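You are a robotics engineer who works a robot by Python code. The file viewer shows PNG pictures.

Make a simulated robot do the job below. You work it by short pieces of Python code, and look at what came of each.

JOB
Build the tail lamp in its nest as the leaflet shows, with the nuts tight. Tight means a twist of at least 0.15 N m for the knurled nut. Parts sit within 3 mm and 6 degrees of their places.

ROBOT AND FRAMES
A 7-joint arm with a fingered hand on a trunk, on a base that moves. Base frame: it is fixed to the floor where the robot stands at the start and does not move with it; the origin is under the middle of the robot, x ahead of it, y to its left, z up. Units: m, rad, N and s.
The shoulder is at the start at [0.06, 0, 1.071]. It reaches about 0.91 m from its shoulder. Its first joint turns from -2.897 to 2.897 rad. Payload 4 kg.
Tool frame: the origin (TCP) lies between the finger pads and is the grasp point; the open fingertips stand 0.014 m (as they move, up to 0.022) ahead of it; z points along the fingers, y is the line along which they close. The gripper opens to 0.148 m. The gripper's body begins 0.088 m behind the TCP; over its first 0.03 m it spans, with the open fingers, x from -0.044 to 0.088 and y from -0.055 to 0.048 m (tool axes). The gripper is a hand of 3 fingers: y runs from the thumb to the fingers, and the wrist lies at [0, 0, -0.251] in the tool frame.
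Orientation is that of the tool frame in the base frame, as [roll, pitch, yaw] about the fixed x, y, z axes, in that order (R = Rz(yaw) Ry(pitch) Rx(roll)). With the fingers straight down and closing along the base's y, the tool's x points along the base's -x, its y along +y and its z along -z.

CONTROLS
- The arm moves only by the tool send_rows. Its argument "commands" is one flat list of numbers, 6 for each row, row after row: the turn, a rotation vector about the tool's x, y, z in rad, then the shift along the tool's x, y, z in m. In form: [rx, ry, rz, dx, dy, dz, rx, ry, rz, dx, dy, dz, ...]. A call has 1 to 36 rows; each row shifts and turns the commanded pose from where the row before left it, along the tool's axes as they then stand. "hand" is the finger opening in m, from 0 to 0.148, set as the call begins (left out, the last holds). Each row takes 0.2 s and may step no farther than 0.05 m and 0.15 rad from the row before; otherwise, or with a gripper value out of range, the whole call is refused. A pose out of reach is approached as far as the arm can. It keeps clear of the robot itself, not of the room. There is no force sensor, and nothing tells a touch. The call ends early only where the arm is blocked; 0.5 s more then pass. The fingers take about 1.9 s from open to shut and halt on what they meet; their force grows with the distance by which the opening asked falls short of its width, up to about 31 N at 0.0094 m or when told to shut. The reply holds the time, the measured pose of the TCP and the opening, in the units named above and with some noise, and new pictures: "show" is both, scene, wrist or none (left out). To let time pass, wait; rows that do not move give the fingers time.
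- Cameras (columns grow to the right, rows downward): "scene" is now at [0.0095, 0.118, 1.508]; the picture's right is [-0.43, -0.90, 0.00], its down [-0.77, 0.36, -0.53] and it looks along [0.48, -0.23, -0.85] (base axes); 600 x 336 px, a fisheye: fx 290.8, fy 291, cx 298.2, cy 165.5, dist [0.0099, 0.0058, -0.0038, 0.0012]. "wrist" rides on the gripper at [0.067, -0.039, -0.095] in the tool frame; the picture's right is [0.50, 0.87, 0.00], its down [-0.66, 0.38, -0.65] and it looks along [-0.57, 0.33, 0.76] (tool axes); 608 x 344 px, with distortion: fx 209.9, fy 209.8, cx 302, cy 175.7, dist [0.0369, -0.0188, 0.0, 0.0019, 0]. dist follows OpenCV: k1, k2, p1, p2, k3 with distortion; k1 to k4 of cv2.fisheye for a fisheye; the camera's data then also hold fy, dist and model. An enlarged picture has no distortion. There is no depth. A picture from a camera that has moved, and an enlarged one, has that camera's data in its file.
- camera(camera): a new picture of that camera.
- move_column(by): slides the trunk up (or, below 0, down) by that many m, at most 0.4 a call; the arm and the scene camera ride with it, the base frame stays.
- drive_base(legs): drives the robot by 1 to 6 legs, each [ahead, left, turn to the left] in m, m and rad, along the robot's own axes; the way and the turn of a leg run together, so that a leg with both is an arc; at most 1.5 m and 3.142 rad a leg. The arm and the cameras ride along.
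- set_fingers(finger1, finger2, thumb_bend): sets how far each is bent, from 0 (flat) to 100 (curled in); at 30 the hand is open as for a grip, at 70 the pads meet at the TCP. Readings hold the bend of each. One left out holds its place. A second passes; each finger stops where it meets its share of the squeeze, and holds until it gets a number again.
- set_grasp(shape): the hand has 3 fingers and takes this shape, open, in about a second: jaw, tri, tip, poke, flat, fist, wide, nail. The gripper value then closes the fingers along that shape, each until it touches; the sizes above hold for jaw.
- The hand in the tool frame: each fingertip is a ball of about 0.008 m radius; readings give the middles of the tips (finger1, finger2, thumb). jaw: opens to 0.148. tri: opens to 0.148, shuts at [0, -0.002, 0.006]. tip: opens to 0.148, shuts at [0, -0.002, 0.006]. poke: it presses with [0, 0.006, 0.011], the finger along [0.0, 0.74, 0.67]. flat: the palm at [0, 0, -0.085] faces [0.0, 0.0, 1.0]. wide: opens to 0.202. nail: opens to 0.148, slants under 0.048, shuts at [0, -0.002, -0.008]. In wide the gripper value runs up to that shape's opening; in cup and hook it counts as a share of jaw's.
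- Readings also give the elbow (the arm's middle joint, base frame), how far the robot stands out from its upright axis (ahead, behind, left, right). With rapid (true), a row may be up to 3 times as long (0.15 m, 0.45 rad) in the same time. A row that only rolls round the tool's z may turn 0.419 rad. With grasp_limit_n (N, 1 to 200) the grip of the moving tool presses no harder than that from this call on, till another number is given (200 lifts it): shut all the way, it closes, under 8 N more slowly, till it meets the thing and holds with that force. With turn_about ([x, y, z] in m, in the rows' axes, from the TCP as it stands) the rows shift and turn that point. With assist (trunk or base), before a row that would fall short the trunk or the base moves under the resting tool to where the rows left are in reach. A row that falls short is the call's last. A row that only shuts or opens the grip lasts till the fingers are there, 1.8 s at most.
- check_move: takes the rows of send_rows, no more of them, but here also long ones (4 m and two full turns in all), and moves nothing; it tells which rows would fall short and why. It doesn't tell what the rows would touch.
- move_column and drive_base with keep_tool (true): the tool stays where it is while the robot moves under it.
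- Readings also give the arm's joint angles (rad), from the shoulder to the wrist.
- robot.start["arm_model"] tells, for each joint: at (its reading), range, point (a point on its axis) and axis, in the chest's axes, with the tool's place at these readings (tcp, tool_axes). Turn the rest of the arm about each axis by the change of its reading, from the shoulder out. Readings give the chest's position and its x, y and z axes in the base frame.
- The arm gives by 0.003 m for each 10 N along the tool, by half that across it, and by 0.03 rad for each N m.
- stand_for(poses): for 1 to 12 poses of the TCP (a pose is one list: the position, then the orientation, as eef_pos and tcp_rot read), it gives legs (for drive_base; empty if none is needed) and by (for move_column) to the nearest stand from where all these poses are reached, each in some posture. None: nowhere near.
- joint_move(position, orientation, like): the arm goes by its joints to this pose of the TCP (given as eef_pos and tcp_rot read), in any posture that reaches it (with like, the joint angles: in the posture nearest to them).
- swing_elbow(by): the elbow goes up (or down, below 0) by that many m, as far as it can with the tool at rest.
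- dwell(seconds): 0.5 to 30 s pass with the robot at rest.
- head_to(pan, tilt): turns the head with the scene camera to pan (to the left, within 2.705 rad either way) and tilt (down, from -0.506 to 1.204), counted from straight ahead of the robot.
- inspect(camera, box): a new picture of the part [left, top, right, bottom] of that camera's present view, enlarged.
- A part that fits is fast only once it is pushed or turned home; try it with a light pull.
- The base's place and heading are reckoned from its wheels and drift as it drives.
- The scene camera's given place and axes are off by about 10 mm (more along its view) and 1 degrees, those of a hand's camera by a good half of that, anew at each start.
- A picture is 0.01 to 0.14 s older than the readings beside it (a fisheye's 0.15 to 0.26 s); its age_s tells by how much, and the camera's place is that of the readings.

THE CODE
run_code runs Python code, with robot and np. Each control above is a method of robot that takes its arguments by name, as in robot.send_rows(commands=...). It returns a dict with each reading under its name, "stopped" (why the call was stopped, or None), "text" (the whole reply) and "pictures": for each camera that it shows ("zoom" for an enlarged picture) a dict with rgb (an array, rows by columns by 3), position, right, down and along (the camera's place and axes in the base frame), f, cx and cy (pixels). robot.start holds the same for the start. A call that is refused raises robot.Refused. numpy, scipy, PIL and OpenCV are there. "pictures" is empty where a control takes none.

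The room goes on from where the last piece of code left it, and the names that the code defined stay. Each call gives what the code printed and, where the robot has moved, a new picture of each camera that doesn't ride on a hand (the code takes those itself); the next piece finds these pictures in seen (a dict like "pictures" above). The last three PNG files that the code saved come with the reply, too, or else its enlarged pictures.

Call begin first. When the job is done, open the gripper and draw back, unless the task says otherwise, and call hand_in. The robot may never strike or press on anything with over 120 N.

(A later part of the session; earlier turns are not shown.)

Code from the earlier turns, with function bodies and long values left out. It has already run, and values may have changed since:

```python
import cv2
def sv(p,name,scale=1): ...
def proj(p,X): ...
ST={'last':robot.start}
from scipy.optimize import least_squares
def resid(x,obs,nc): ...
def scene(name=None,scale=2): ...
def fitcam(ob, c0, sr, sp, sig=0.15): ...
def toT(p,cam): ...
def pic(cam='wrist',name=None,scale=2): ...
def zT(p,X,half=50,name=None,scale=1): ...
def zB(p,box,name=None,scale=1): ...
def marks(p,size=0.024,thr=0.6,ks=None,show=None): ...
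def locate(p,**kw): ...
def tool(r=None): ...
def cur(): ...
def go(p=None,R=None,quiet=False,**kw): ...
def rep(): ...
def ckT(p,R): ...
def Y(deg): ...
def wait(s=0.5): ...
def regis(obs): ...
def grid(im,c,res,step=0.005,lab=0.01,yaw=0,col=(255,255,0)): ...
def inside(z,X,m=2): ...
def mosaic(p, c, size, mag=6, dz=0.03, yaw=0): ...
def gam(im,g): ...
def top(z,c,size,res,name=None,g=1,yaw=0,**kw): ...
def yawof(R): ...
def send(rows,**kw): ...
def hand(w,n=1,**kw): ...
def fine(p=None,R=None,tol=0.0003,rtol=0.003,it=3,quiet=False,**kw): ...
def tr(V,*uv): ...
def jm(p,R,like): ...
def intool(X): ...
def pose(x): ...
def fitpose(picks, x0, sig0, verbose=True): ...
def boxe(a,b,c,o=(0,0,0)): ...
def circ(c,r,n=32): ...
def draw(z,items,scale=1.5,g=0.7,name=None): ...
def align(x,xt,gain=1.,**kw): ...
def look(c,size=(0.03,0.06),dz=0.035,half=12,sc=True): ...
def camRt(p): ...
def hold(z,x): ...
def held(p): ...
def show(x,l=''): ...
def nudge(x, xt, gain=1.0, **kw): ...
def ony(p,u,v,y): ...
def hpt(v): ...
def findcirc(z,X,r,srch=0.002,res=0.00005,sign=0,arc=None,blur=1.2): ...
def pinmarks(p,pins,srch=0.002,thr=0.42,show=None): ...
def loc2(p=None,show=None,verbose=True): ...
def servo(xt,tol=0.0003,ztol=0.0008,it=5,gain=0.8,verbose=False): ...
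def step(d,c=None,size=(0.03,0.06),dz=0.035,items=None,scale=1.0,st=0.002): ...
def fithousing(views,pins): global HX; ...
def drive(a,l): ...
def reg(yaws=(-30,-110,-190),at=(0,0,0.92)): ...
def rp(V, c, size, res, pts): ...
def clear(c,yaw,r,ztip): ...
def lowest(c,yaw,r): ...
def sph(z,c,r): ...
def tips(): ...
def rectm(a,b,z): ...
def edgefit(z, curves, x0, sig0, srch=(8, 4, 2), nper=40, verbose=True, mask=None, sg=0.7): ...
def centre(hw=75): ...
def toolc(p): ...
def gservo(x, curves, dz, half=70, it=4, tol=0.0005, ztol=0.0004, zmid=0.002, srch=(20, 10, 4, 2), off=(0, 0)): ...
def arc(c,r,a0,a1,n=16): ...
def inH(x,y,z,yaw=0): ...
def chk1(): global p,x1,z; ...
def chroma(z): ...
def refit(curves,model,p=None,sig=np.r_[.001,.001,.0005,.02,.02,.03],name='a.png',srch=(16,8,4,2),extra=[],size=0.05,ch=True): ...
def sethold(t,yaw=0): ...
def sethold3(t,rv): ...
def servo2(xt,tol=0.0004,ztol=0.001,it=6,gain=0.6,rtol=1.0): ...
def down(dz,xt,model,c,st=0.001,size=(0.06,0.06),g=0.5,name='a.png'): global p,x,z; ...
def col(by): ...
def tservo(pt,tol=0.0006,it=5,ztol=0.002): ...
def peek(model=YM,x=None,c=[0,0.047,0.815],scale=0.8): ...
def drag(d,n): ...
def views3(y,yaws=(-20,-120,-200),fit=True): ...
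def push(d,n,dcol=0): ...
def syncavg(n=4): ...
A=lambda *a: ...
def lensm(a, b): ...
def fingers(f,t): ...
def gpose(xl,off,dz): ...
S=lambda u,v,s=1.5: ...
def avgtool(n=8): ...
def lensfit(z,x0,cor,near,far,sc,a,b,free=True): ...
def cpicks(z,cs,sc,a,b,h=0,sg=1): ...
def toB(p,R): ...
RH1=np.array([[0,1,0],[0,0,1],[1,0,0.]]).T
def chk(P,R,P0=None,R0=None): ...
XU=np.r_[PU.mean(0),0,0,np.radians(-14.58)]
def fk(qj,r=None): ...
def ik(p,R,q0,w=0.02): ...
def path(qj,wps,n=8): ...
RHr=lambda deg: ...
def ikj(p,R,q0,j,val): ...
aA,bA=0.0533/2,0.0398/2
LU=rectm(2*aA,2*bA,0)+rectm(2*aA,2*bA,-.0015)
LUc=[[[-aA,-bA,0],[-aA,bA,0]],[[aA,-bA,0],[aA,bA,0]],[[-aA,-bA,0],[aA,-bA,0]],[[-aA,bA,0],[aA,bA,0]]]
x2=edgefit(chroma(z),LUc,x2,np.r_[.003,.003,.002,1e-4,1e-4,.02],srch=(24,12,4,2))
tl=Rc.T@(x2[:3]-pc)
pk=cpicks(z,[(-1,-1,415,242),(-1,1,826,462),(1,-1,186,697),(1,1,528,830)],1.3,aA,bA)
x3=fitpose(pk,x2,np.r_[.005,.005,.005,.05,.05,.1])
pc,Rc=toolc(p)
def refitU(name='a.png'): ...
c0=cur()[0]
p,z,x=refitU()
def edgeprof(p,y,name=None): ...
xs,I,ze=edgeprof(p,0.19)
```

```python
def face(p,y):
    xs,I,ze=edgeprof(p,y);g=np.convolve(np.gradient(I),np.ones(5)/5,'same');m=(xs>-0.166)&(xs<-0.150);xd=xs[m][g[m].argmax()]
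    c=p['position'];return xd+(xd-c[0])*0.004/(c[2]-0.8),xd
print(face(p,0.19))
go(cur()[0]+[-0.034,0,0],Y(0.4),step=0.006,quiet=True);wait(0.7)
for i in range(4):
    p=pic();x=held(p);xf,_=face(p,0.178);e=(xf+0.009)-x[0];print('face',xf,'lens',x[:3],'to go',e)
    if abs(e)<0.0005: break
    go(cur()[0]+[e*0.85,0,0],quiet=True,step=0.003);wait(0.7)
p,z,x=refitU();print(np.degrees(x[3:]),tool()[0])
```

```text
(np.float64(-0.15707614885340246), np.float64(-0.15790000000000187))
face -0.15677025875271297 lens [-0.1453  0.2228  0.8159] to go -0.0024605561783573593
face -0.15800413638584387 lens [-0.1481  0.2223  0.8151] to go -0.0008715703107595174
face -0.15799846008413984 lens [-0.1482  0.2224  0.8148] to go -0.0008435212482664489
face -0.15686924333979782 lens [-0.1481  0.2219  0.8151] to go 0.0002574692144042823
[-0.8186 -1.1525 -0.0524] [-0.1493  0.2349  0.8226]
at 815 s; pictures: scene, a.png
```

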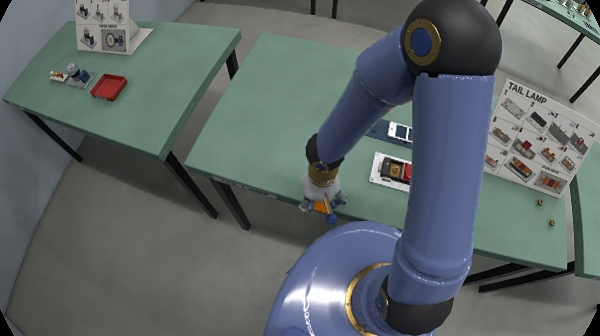

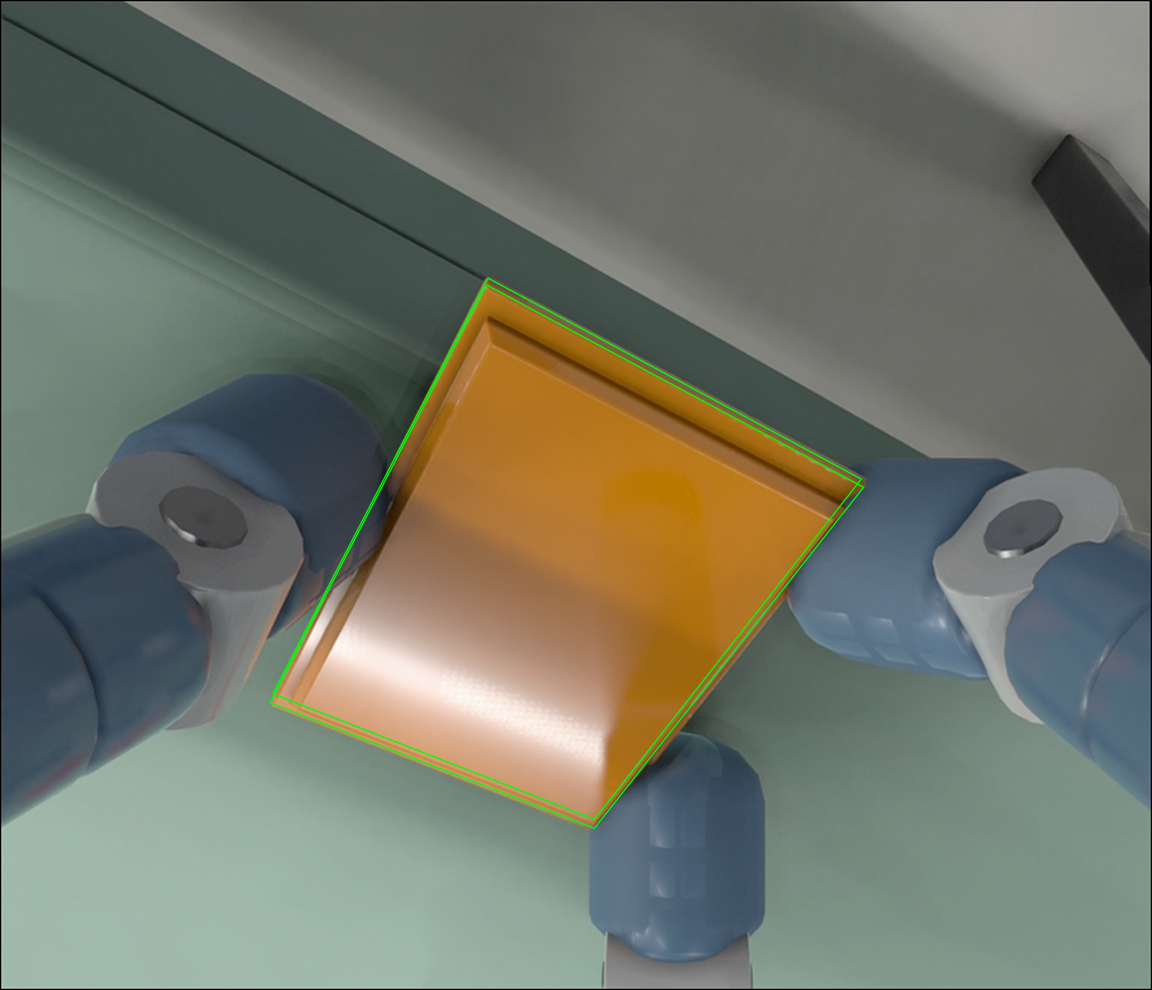

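```python
col(-0.0046);rep()
r=robot.set_fingers(thumb_bend=51);ST['last']=r;r=wait(0.5);print(r['bend'],r['fingertips'])
r=robot.set_fingers(finger1=59,finger2=59,thumb_bend=46);ST['last']=r;r=wait(0.8);print(r['bend'],r['fingertips'])
p,z,x=refitU('b.png')
col(0.025)
p=pic();z=mosaic(p,x[:3],(0.085,0.075),mag=5,dz=0.006)
x0=np.r_[x[:2],0.8113,0,0,x[5]]
x2=edgefit(chroma(z),LUc,x0,np.r_[.003,.003,.002,1e-4,1e-4,.05],srch=(30,16,4,2))
draw(z,[(LU,x2,(0,255,0))],scale=1.3,name='a.png');print(face(p,0.178),face(p,0.265),tool()[0],toolc(p)[0])
```

```text
t 815.8 T [-0.1499  0.2363  0.818 ] err [-2.4  1.3  3.7] rot [-2.  2.  2.] w 0.0397 bend [62.0, 63.0, 53.0] j7 -0.002
[63.0, 64.0, 52.0] [[0.0186, 0.0116, 0.0059], [-0.0182, 0.0103, 0.0046], [0.0001, -0.0422, 0.0061]]
[59.0, 59.0, 46.0] [[0.0236, 0.0135, 0.0067], [-0.0247, 0.0136, 0.0055], [0.0006, -0.0533, 0.006]]
edge fit [-149.07  219.11  811.38] [-0.   -0.   -2.21] n 264 med 0.27 in 1.0
(np.float64(-0.15764603895031018), np.float64(-0.1594000000000017)) (np.float64(-0.15250279871678293), np.float64(-0.15440000000000226)) [-0.1491  0.236   0.842 ] [-0.1499  0.236   0.8416]
at 821 s; pictures: scene, b.png, a.png
```

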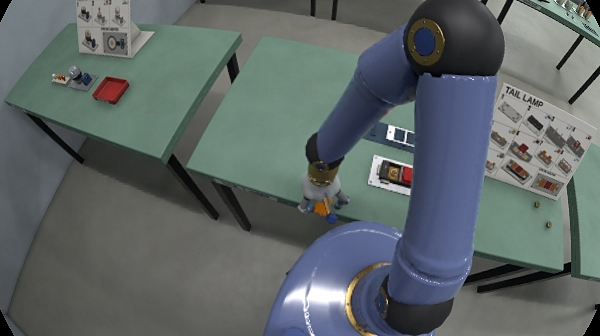

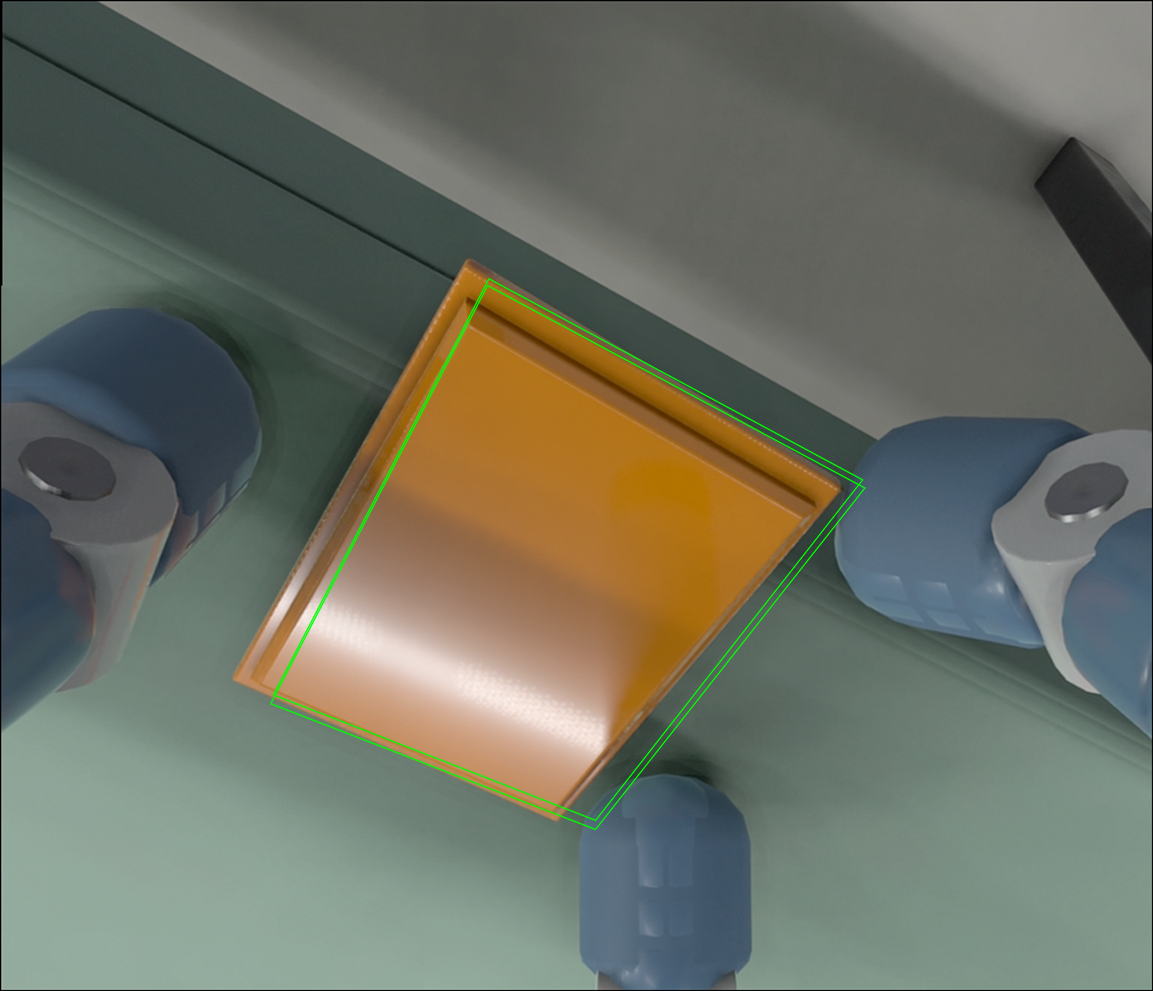

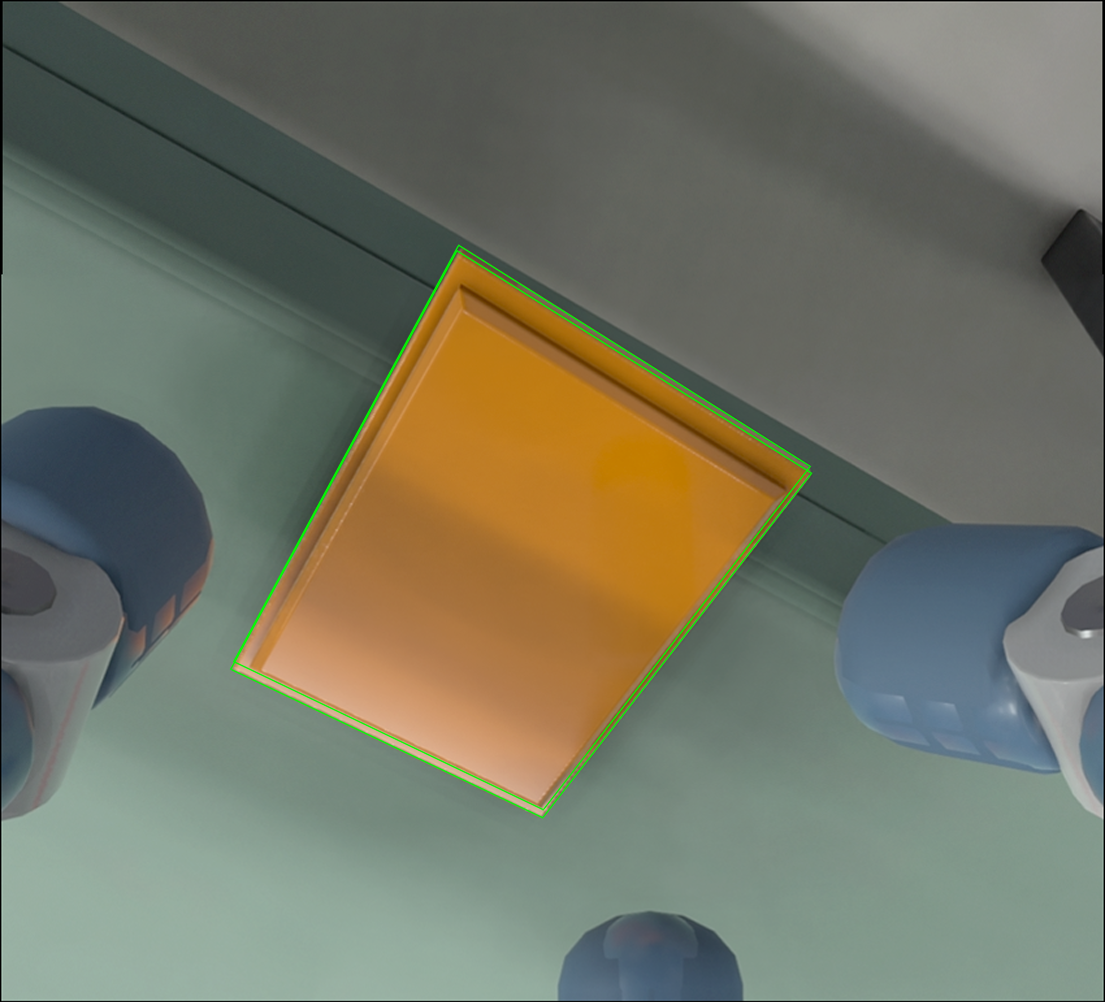

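```python
XU=x2.copy()
go([-0.15,0.236,0.93],step=0.02,quiet=True)
go([-0.05,0.22,0.93],Y(-90),quiet=True)
print(ST['last']['trunk travel left (down, up)'])
drive(-0.36,-0.04);syncavg();rep()
go([-0.25,0.22,0.93],Y(-90));print(ST['last']['joint angles'])
print(ckT([-0.23,0.219,0.86],RH1))
path(np.array(ST['last']['joint angles']),[([-0.23,0.219,0.86],RH1),([-0.17,0.219,0.81],RH1),([-0.15,0.219,0.87],RHr(-90)),([-0.17,0.219,0.81],RHr(-180))])
r=robot.head_to(pan=0.25,tilt=0.95);ST['last']=r
```

```text
[-0.569, 0.021]
None [-0.2695, 0.0352, -0.202] T base [-0.7853 -0.0013  0.    ]
t 832.2 T [-0.4082  0.1806  0.9317] err [ 0.3 -1.1 -0.6] rot [ 0. -0.  0.] w 0.0561 bend [59.0, 59.0, 46.0] j7 0.745
t 833.9 T [-0.2512  0.2206  0.931 ] err [-1.2  0.6  1. ] rot [-1.  1.  0.] w 0.0561 bend [59.0, 59.0, 46.0] j7 0.634
[-0.211, 0.75, 0.316, 1.541, -0.274, 0.895, 0.634]
every row is in reach
[-0.23   0.219  0.86 ] [-1.78  1.92 -0.95  1.96  1.32 -0.55  0.77] 0.0 elbow [-0.76  0.31  1.  ]
[-0.17   0.219  0.81 ] [-1.58  2.04 -1.01  1.68  1.43 -0.56  0.64] 0.0 elbow [-0.7   0.29  0.97]
[-0.15   0.219  0.87 ] [-1.61  2.06 -1.18  1.78  1.18 -0.4  -0.64] 0.0 elbow [-0.7   0.29  0.96]
[-0.17   0.219  0.81 ] [-1.59  2.06 -1.03  1.68  1.45 -0.53 -2.49] 0.0 elbow [-0.7   0.29  0.96]
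at 835 s; pictures: scene
```

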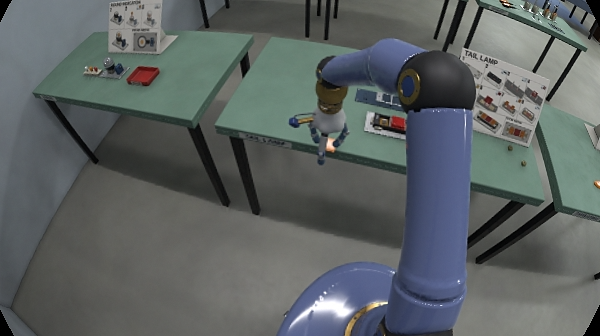

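```python
go([-0.24,0.219,0.87],RH1,rstep=0.07,step=0.02);wait(0.5);print(ST['last']['joint angles'],ST['last']['elbow'])
r=robot.set_fingers(finger1=68,finger2=68,thumb_bend=50);ST['last']=r;wait(1.0)
go([-0.225,0.219,0.823],step=0.01);wait(0.7);print(ST['last']['joint angles'],ST['last']['fingertips'])
p=pic('wrist','w.png')
z=mosaic(p,XU[:3]-[0,0,0.008],(0.085,0.085),mag=5,dz=0.012)
LUf=LU+rectm(0.0458,0.0323,-0.008)+rectm(0.041,0.0285,-0.0113)+rectm(0.047,0.033,0.0033)
draw(z,[(LUf,XU,(0,255,0))],scale=1.3,name='a.png')
```

```text
t 841.3 T [-0.2412  0.2196  0.87  ] err [-1.2  0.6  0. ] rot [ 1.  6. -3.] w 0.0561 bend [59.0, 59.0, 46.0] j7 0.627
[-1.592, 1.616, -0.775, 2.028, 1.197, -0.867, 0.627] [-0.1237, 0.347, 1.0858]
t 845.4 T [-0.2269  0.2168  0.8218] err [-1.9 -2.2 -1.2] rot [ 0.  3. -3.] w 0.0367 bend [68.0, 68.0, 50.0] j7 0.586
[-1.522, 1.723, -0.733, 1.883, 1.26, -0.894, 0.588] [[0.0099, 0.0064, 0.006], [-0.0099, 0.0059, 0.0056], [-0.0001, -0.0448, 0.0062]]
at 846 s; pictures: scene, w.png, a.png
```

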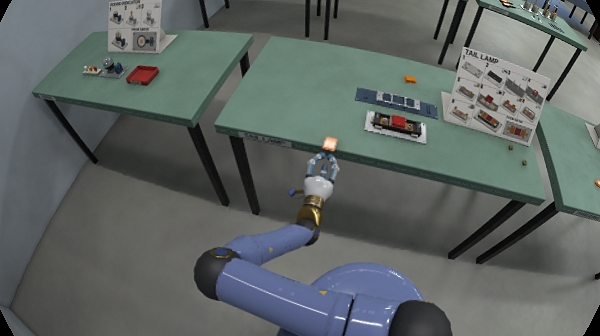

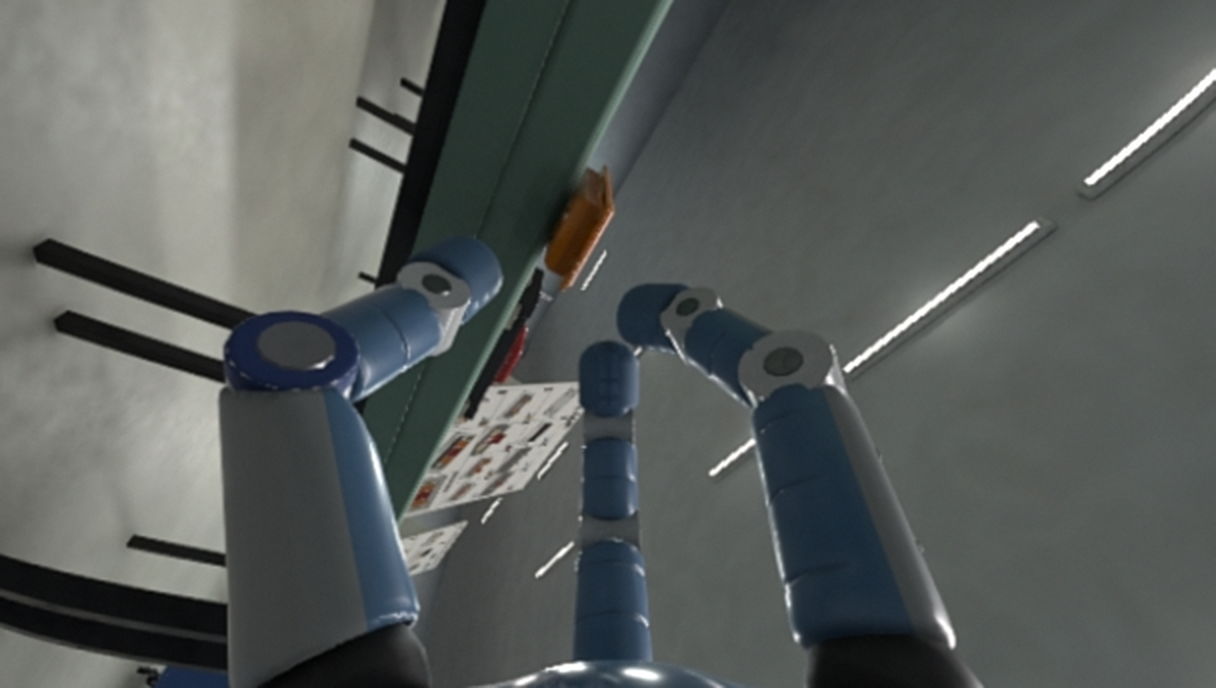

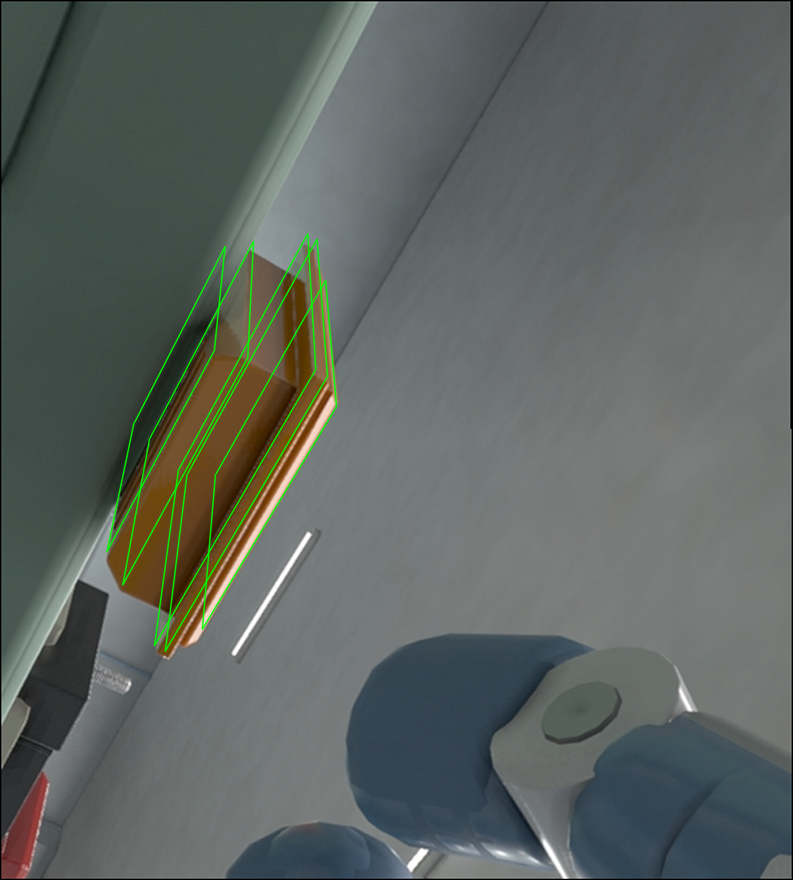

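```python
go([-0.197,0.2195,0.8235],step=0.008);wait(0.7)
p=pic()
z=mosaic(p,XU[:3]-[0.005,0,0.012],(0.05,0.055),mag=6,dz=0.016)
sv(z,'b.png',2);draw(z,[(LUf,XU,(0,255,0))],scale=2,name='a.png')
```

```text
t 847.3 T [-0.1991  0.2175  0.8234] err [-2.1 -2.  -0.1] rot [ 1.  5. -4.] w 0.0367 bend [68.0, 68.0, 50.0] j7 0.578
at 848 s; pictures: scene, b.png, a.png
```

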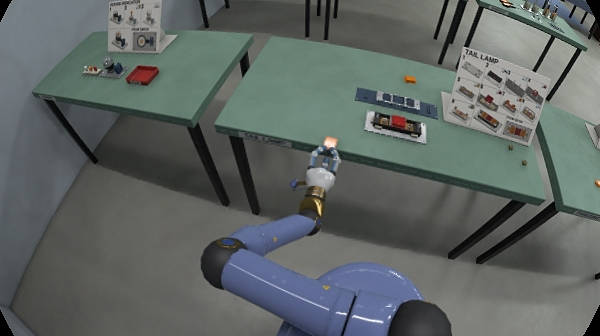

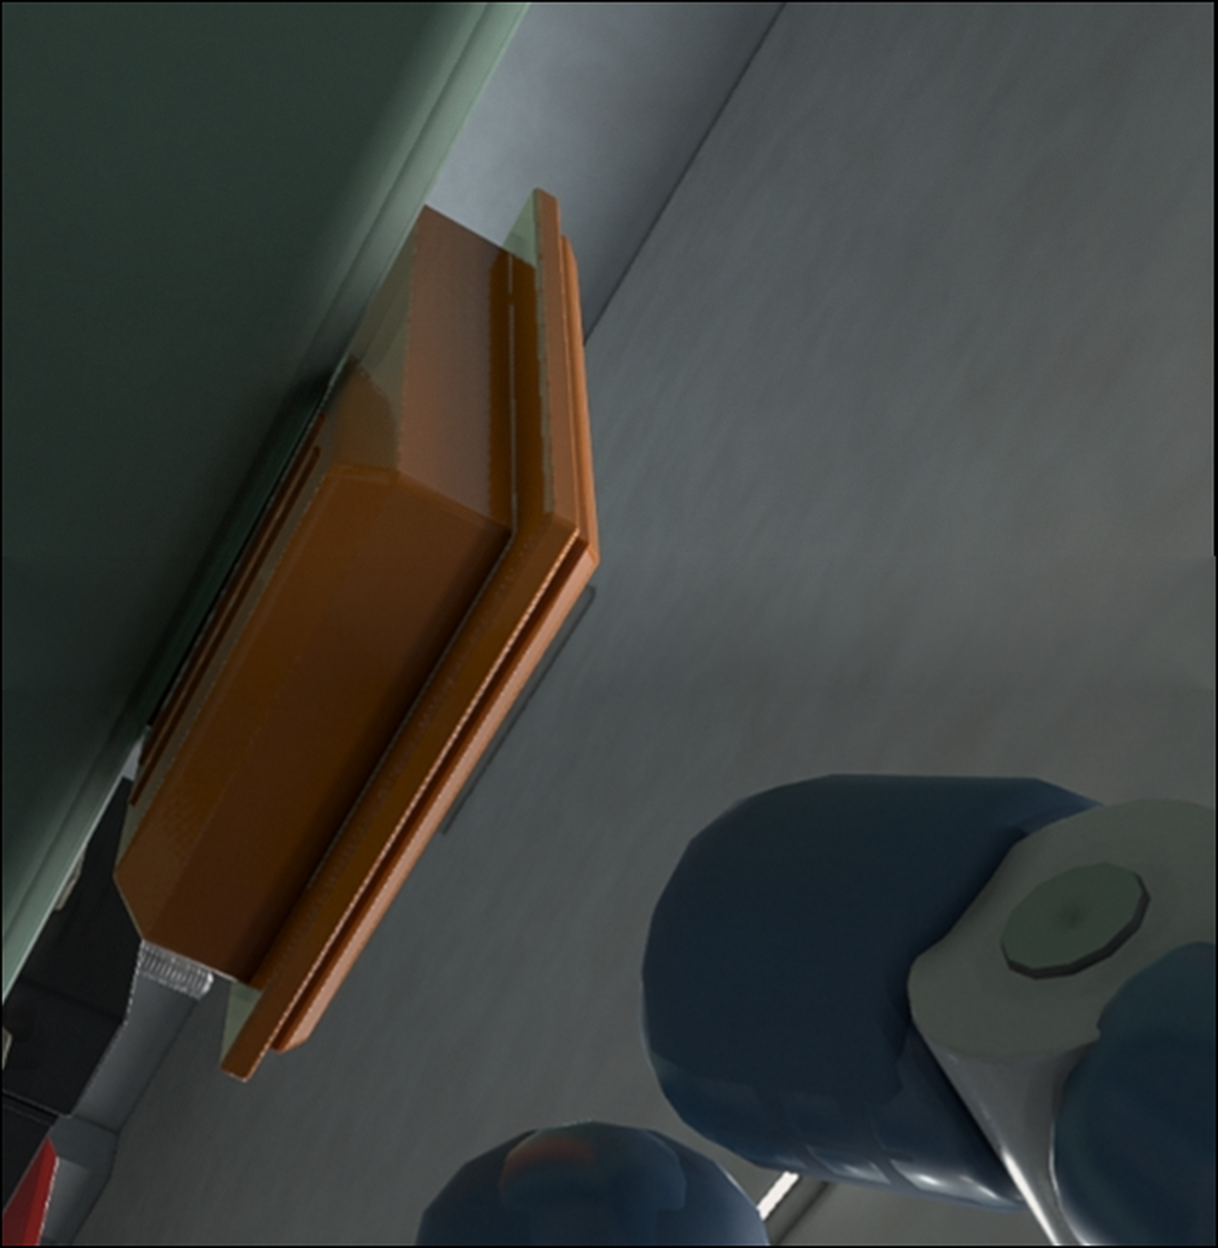

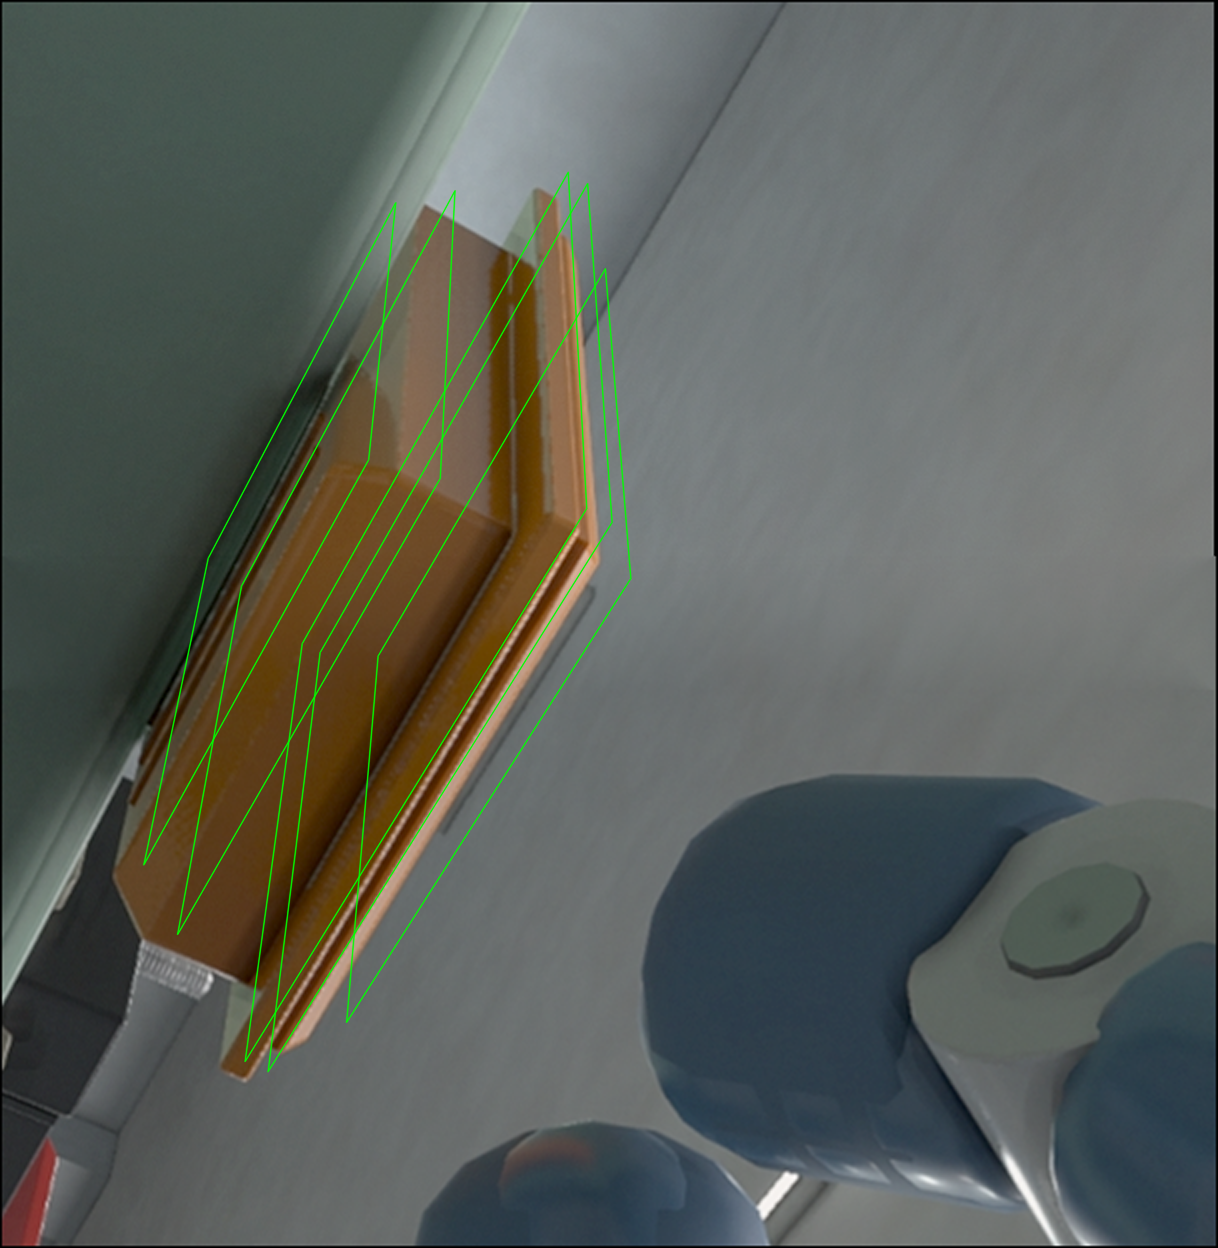

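```python
pk=cpicks(z,[(1,1,537,188),(-1,1,553,513),(-1,-1,220,1069)],2,aA,bA,-.0015)+cpicks(z,[(1,1,556,199),(-1,1,578,526),(-1,-1,244,1081)],2,aA,bA,0)+cpicks(z,[(1,1,426,205),(-1,1,399,474),(-1,-1,143,940)],2,.0229,.0161,-.008,2)+cpicks(z,[(-1,1,335,463),(-1,-1,114,874)],2,.0205,.0142,-.0113,2)
xs_=fitpose(pk,XU,np.r_[.01,.01,.01,.01,.01,.02])
pc,Rc=toolc(p);print('in tool',Rc.T@(xs_[:3]-pc),'tool',pc,tool()[0])
# plug size
def fpl(v):
    R,t=pose(xs_);return np.r_[proj(z,R@[-v[0],v[1],v[2]]+t)[0]-S(598,561,2),proj(z,R@[-v[0],-v[1],v[2]]+t)[0]-S(304,1038,2)]
s=least_squares(fpl,[.0235,.0165,.0033],x_scale=1e-3);print(s.x,s.fun)
draw(z,[(LUf,xs_,(0,255,0))],scale=1.5,name='a.png')
```

```text
pos [-149.12  217.56  810.21] rot deg [-0.29 -0.11 -3.15] sd [0.29 0.14 0.08] [0.15 0.12 0.12] res [ 0.  -0.3 -0.3 -0.9 -0.7  0.4  0.2 -0.2 -0.1 -0.6 -1.1 -0.6 -0.5  0.4  1.8  2.5  1.9  0.7 -0.   0.9  0.6 -0.2]
in tool [-0.0013 -0.0117  0.0488] tool [-0.1978  0.219   0.8221] [-0.1993  0.2175  0.8234]
[0.0234 0.0175 0.0027] [-0.0211 -0.013   0.024   0.0148]
at 848 s; pictures: a.png
```

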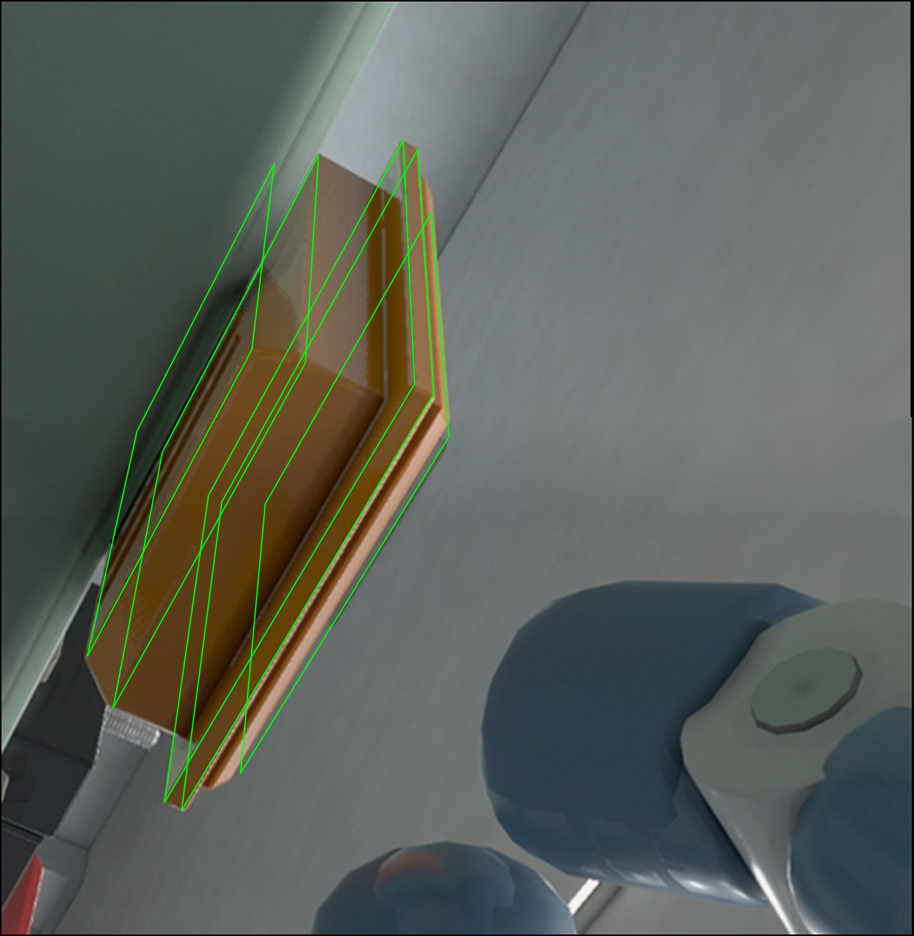

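```python
XS=xs_.copy()
go(cur()[0]+[0.019,-0.0013,0],step=0.004,quiet=True);wait(0.7);col(-0.003);rep()
p=pic()
z=mosaic(p,XS[:3]-[0.005,0,0.018],(0.055,0.06),mag=6,dz=0.028)
sv(z,'b.png',1.5);draw(z,[(LUf,XS,(0,255,0))],scale=1.5,name='a.png')
```

```text
t 851.3 T [-0.1783  0.2177  0.8197] err [-0.3 -0.5 -0.8] rot [-1.  3. -1.] w 0.0367 bend [68.0, 68.0, 50.0] j7 0.574
at 851 s; pictures: scene, b.png, a.png
```

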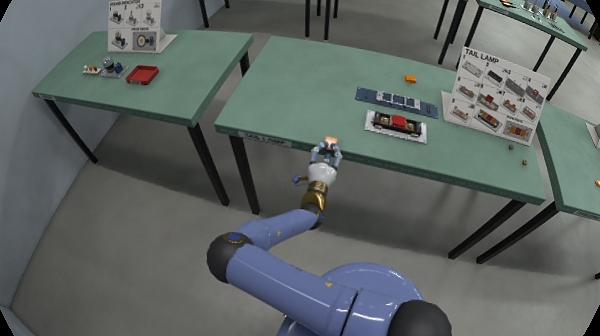

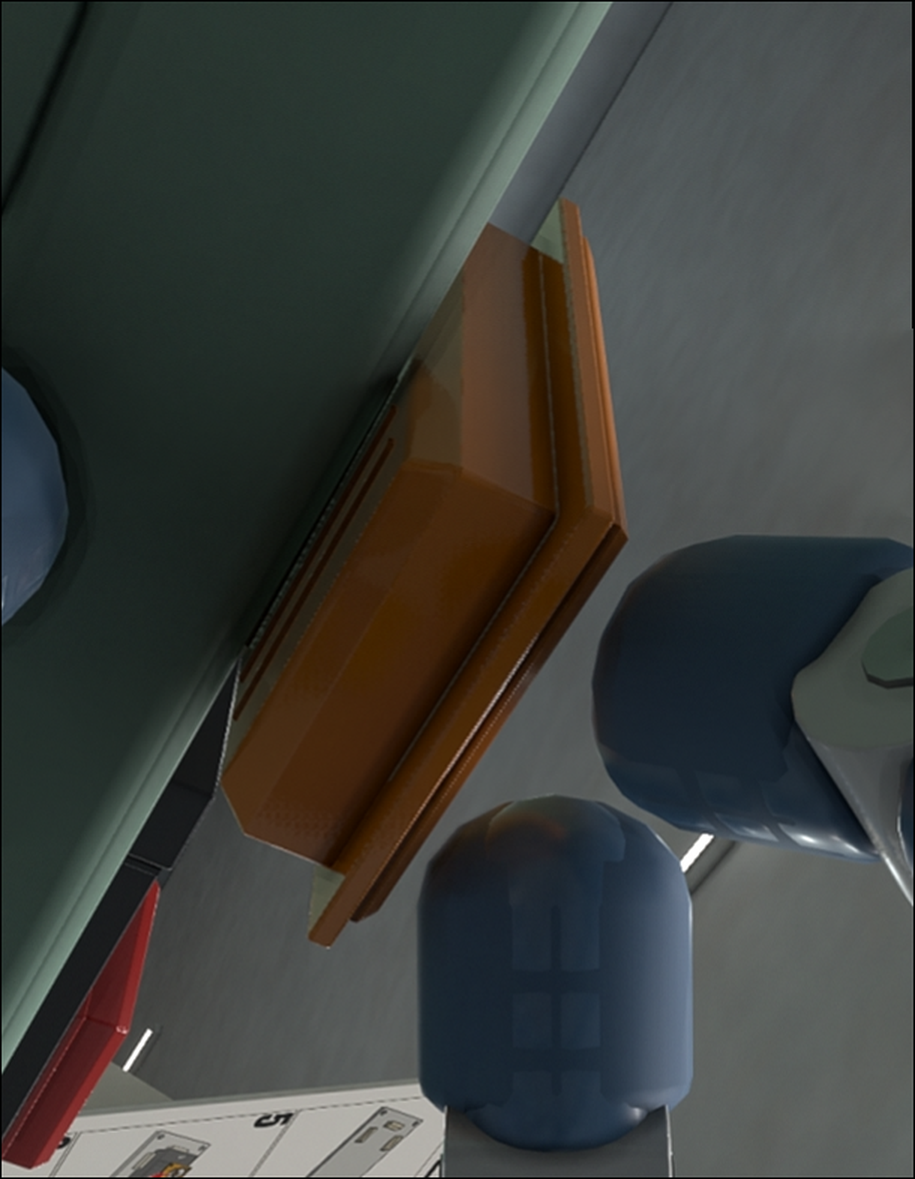

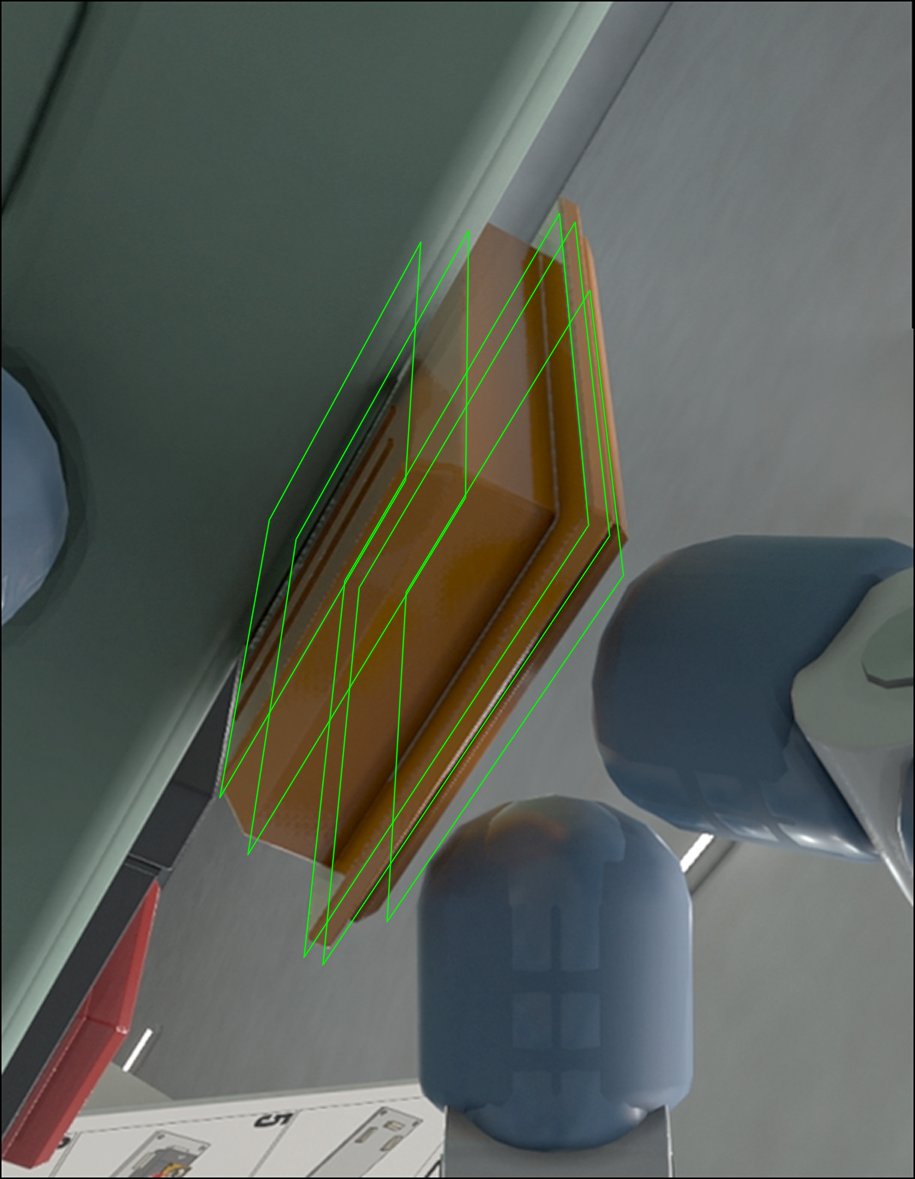

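```python
pk=cpicks(z,[(1,1,561,197),(-1,1,593,506),(-1,-1,308,938)],1.5,aA,bA,-.0015)+cpicks(z,[(1,1,578,206),(-1,1,615,517),(-1,-1,329,948)],1.5,aA,bA,0)+cpicks(z,[(-1,1,462,472),(-1,-1,246,835)],1.5,.0229,.0161,-.008,2)+cpicks(z,[(-1,1,407,461),(-1,-1,221,783)],1.5,.0205,.0142,-.0113,2)
xs_=fitpose(pk,XS,np.r_[.01,.01,.01,.01,.01,.02])
pc,Rc=toolc(p);tl=Rc.T@(xs_[:3]-pc);print('in tool',tl,'tool',pc,tool()[0])
```

```text
pos [-148.33  218.54  809.94] rot deg [-0.34  0.01 -3.05] sd [0.23 0.13 0.08] [0.14 0.12 0.11] res [ 0.4 -0.1 -0.3 -0.6 -0.1  1.2 -0.5 -0.2 -0.9 -0.8 -1.5 -0.4  2.3  2.2  2.   0.5  0.6  0.2  0.9 -1.1]
in tool [-0.0006 -0.0073  0.0296] tool [-0.1779  0.2192  0.8174] [-0.1783  0.2177  0.8197]
at 851 s; pictures: none, as the robot has not moved
```

```python
XS=xs_.copy()
go(cur()[0]+[0.0046,-0.0004,0],step=0.002,quiet=True);wait(0.7);rep()
p=pic()
z=mosaic(p,XS[:3]-[0.005,0,0.018],(0.055,0.06),mag=6,dz=0.028)
# automatic refit on the lens's outline against the background
cs=[[[aA,bA,0],[aA,bA,-.0015]],[[aA,bA,-.0015],[0.012,bA,-.0015]],[[-aA,-bA,0],[-aA,-bA,-.0015]],[[-aA,-bA,-.0015],[-aA+0.012,-bA,-.0015]],[[-.0229,-.0161,-.002],[-.0229,-.0161,-.008]],[[-.0229,-.0161,-.008],[-.0205,-.0142,-.0113]],[[.0229,.0161,-.003],[.0229,.0161,-.007]]]
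sv(z,'b.png',1.5)
```

```text
t 852.8 T [-0.1726  0.2161  0.8213] err [ 0.8 -1.7  0.8] rot [-1.  5. -1.] w 0.0367 bend [68.0, 68.0, 50.0] j7 0.576
at 853 s; pictures: scene, b.png
```

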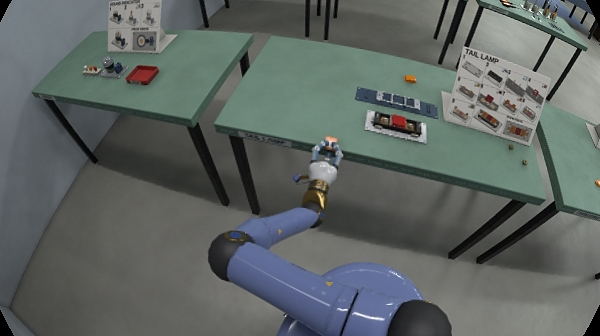

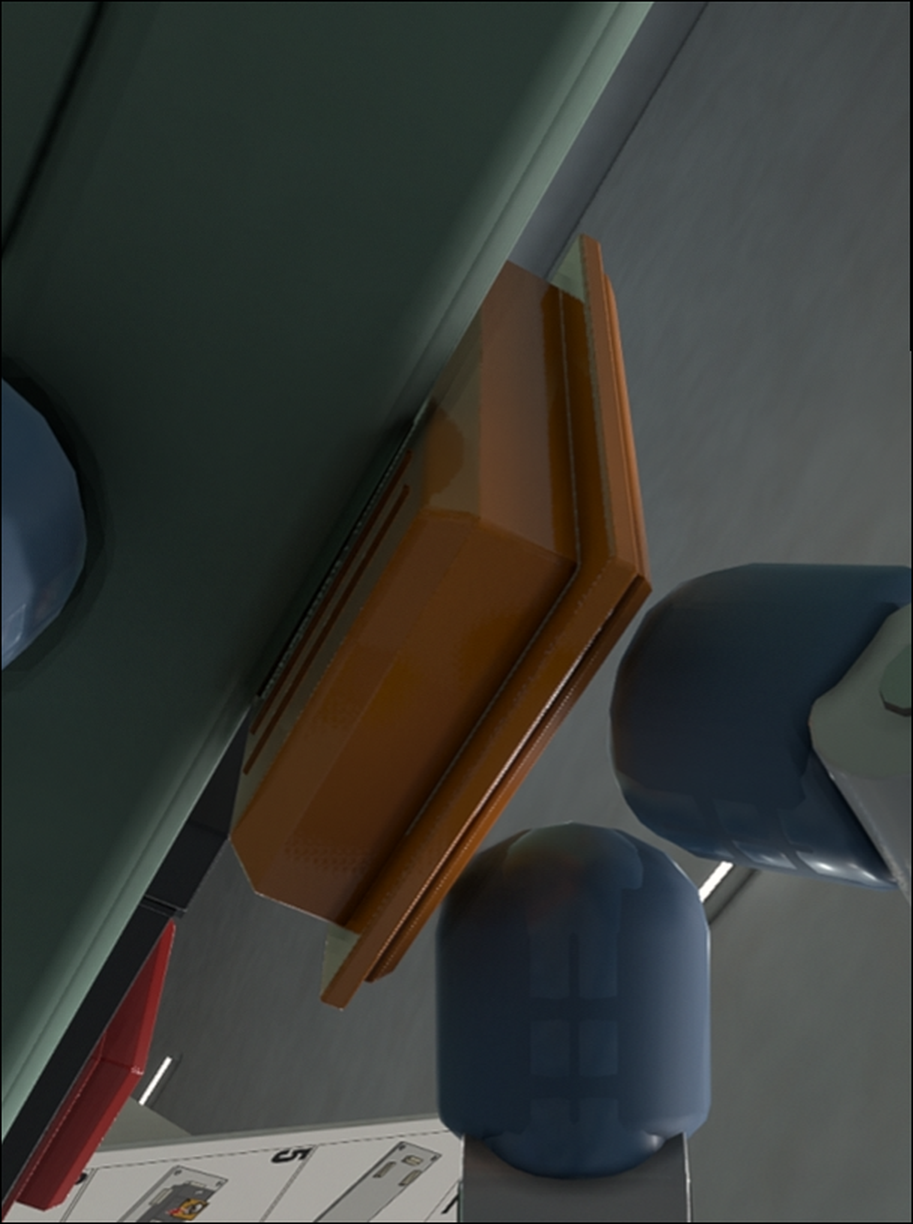

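```python
pk=cpicks(z,[(1,1,582,233),(-1,1,613,559),(-1,-1,320,999)],1.5,aA,bA,-.0015)+cpicks(z,[(1,1,599,242),(-1,1,637,571),(-1,-1,343,1010)],1.5,aA,bA,0)+cpicks(z,[(-1,1,479,523),(-1,-1,255,892)],1.5,.0229,.0161,-.008,2)+cpicks(z,[(-1,1,423,511),(-1,-1,230,838)],1.5,.0205,.0142,-.0113,2)
xs_=fitpose(pk,XS,np.r_[.01,.01,.01,.01,.01,.02])
pc,Rc=toolc(p);tl=Rc.T@(xs_[:3]-pc);print('in tool',tl,'tool',pc,tool()[0])
assert 0.0235<tl[2]<0.0262
col(max(tl[1]+0.0055,-0.003))
r=robot.set_fingers(thumb_bend=59);ST['last']=r;r=wait(0.5);print(r['bend'],r['fingertips'])
p=pic();z=mosaic(p,XS[:3]-[0.005,0,0.018],(0.055,0.06),mag=6,dz=0.028);sv(z,'b.png',1.2)
```

```text
pos [-147.81  217.54  810.67] rot deg [-0.31  0.01 -2.77] sd [0.21 0.13 0.08] [0.13 0.11 0.11] res [ 0.3 -0.2  0.3 -0.4  0.1  1.3 -0.3 -0.2 -1.2 -1.1 -2.2 -0.9  2.1  2.4  2.5  1.   0.1  0.3  1.2 -0.5]
in tool [ 0.0005 -0.0078  0.025 ] tool [-0.1728  0.2171  0.8186] [-0.1726  0.2161  0.8213]
[68.0, 68.0, 59.0] [[0.0099, 0.0064, 0.006], [-0.0099, 0.0059, 0.0056], [0.0005, -0.0291, 0.0052]]
at 856 s; pictures: scene, b.png
```

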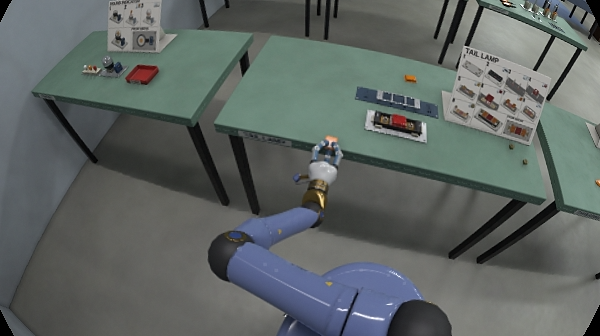

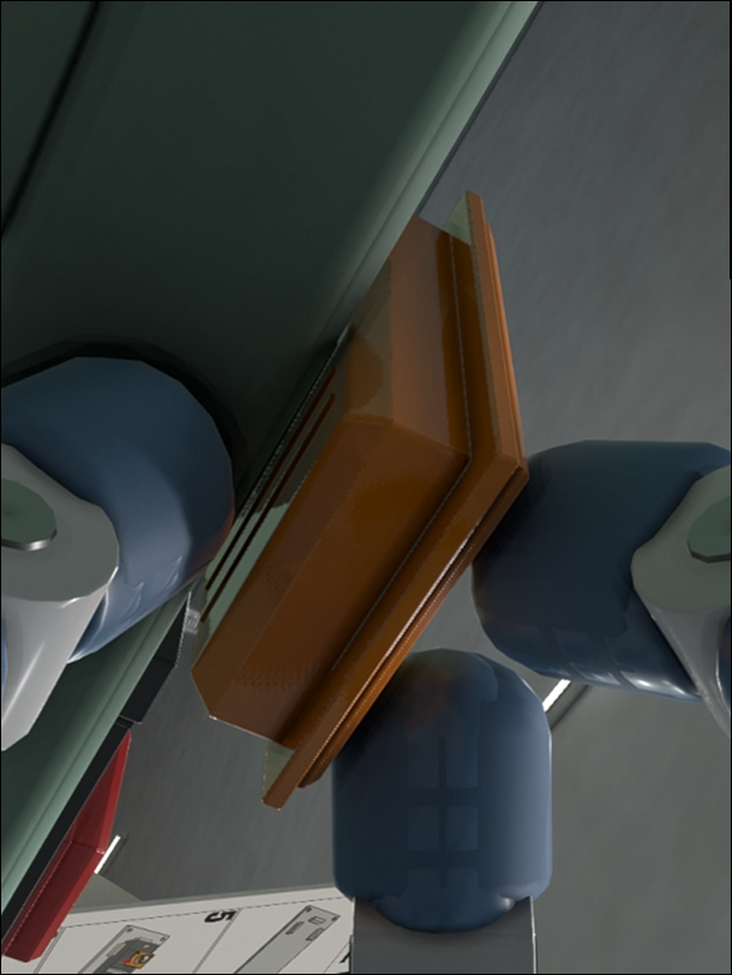

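```python
r=robot.set_fingers(thumb_bend=69);ST['last']=r;r=wait(0.7);print(r['bend'],r['fingertips'],r['gripper_width'])
p=pic();z=mosaic(p,XS[:3]-[0.005,0,0.014],(0.055,0.06),mag=6,dz=0.028);sv(z,'b.png',1.5)
```

```text
[68.0, 68.0, 65.0] [[0.0099, 0.0064, 0.006], [-0.0099, 0.0059, 0.0056], [0.0001, -0.0256, 0.0104]] 0.018
at 858 s; pictures: scene, b.png
```

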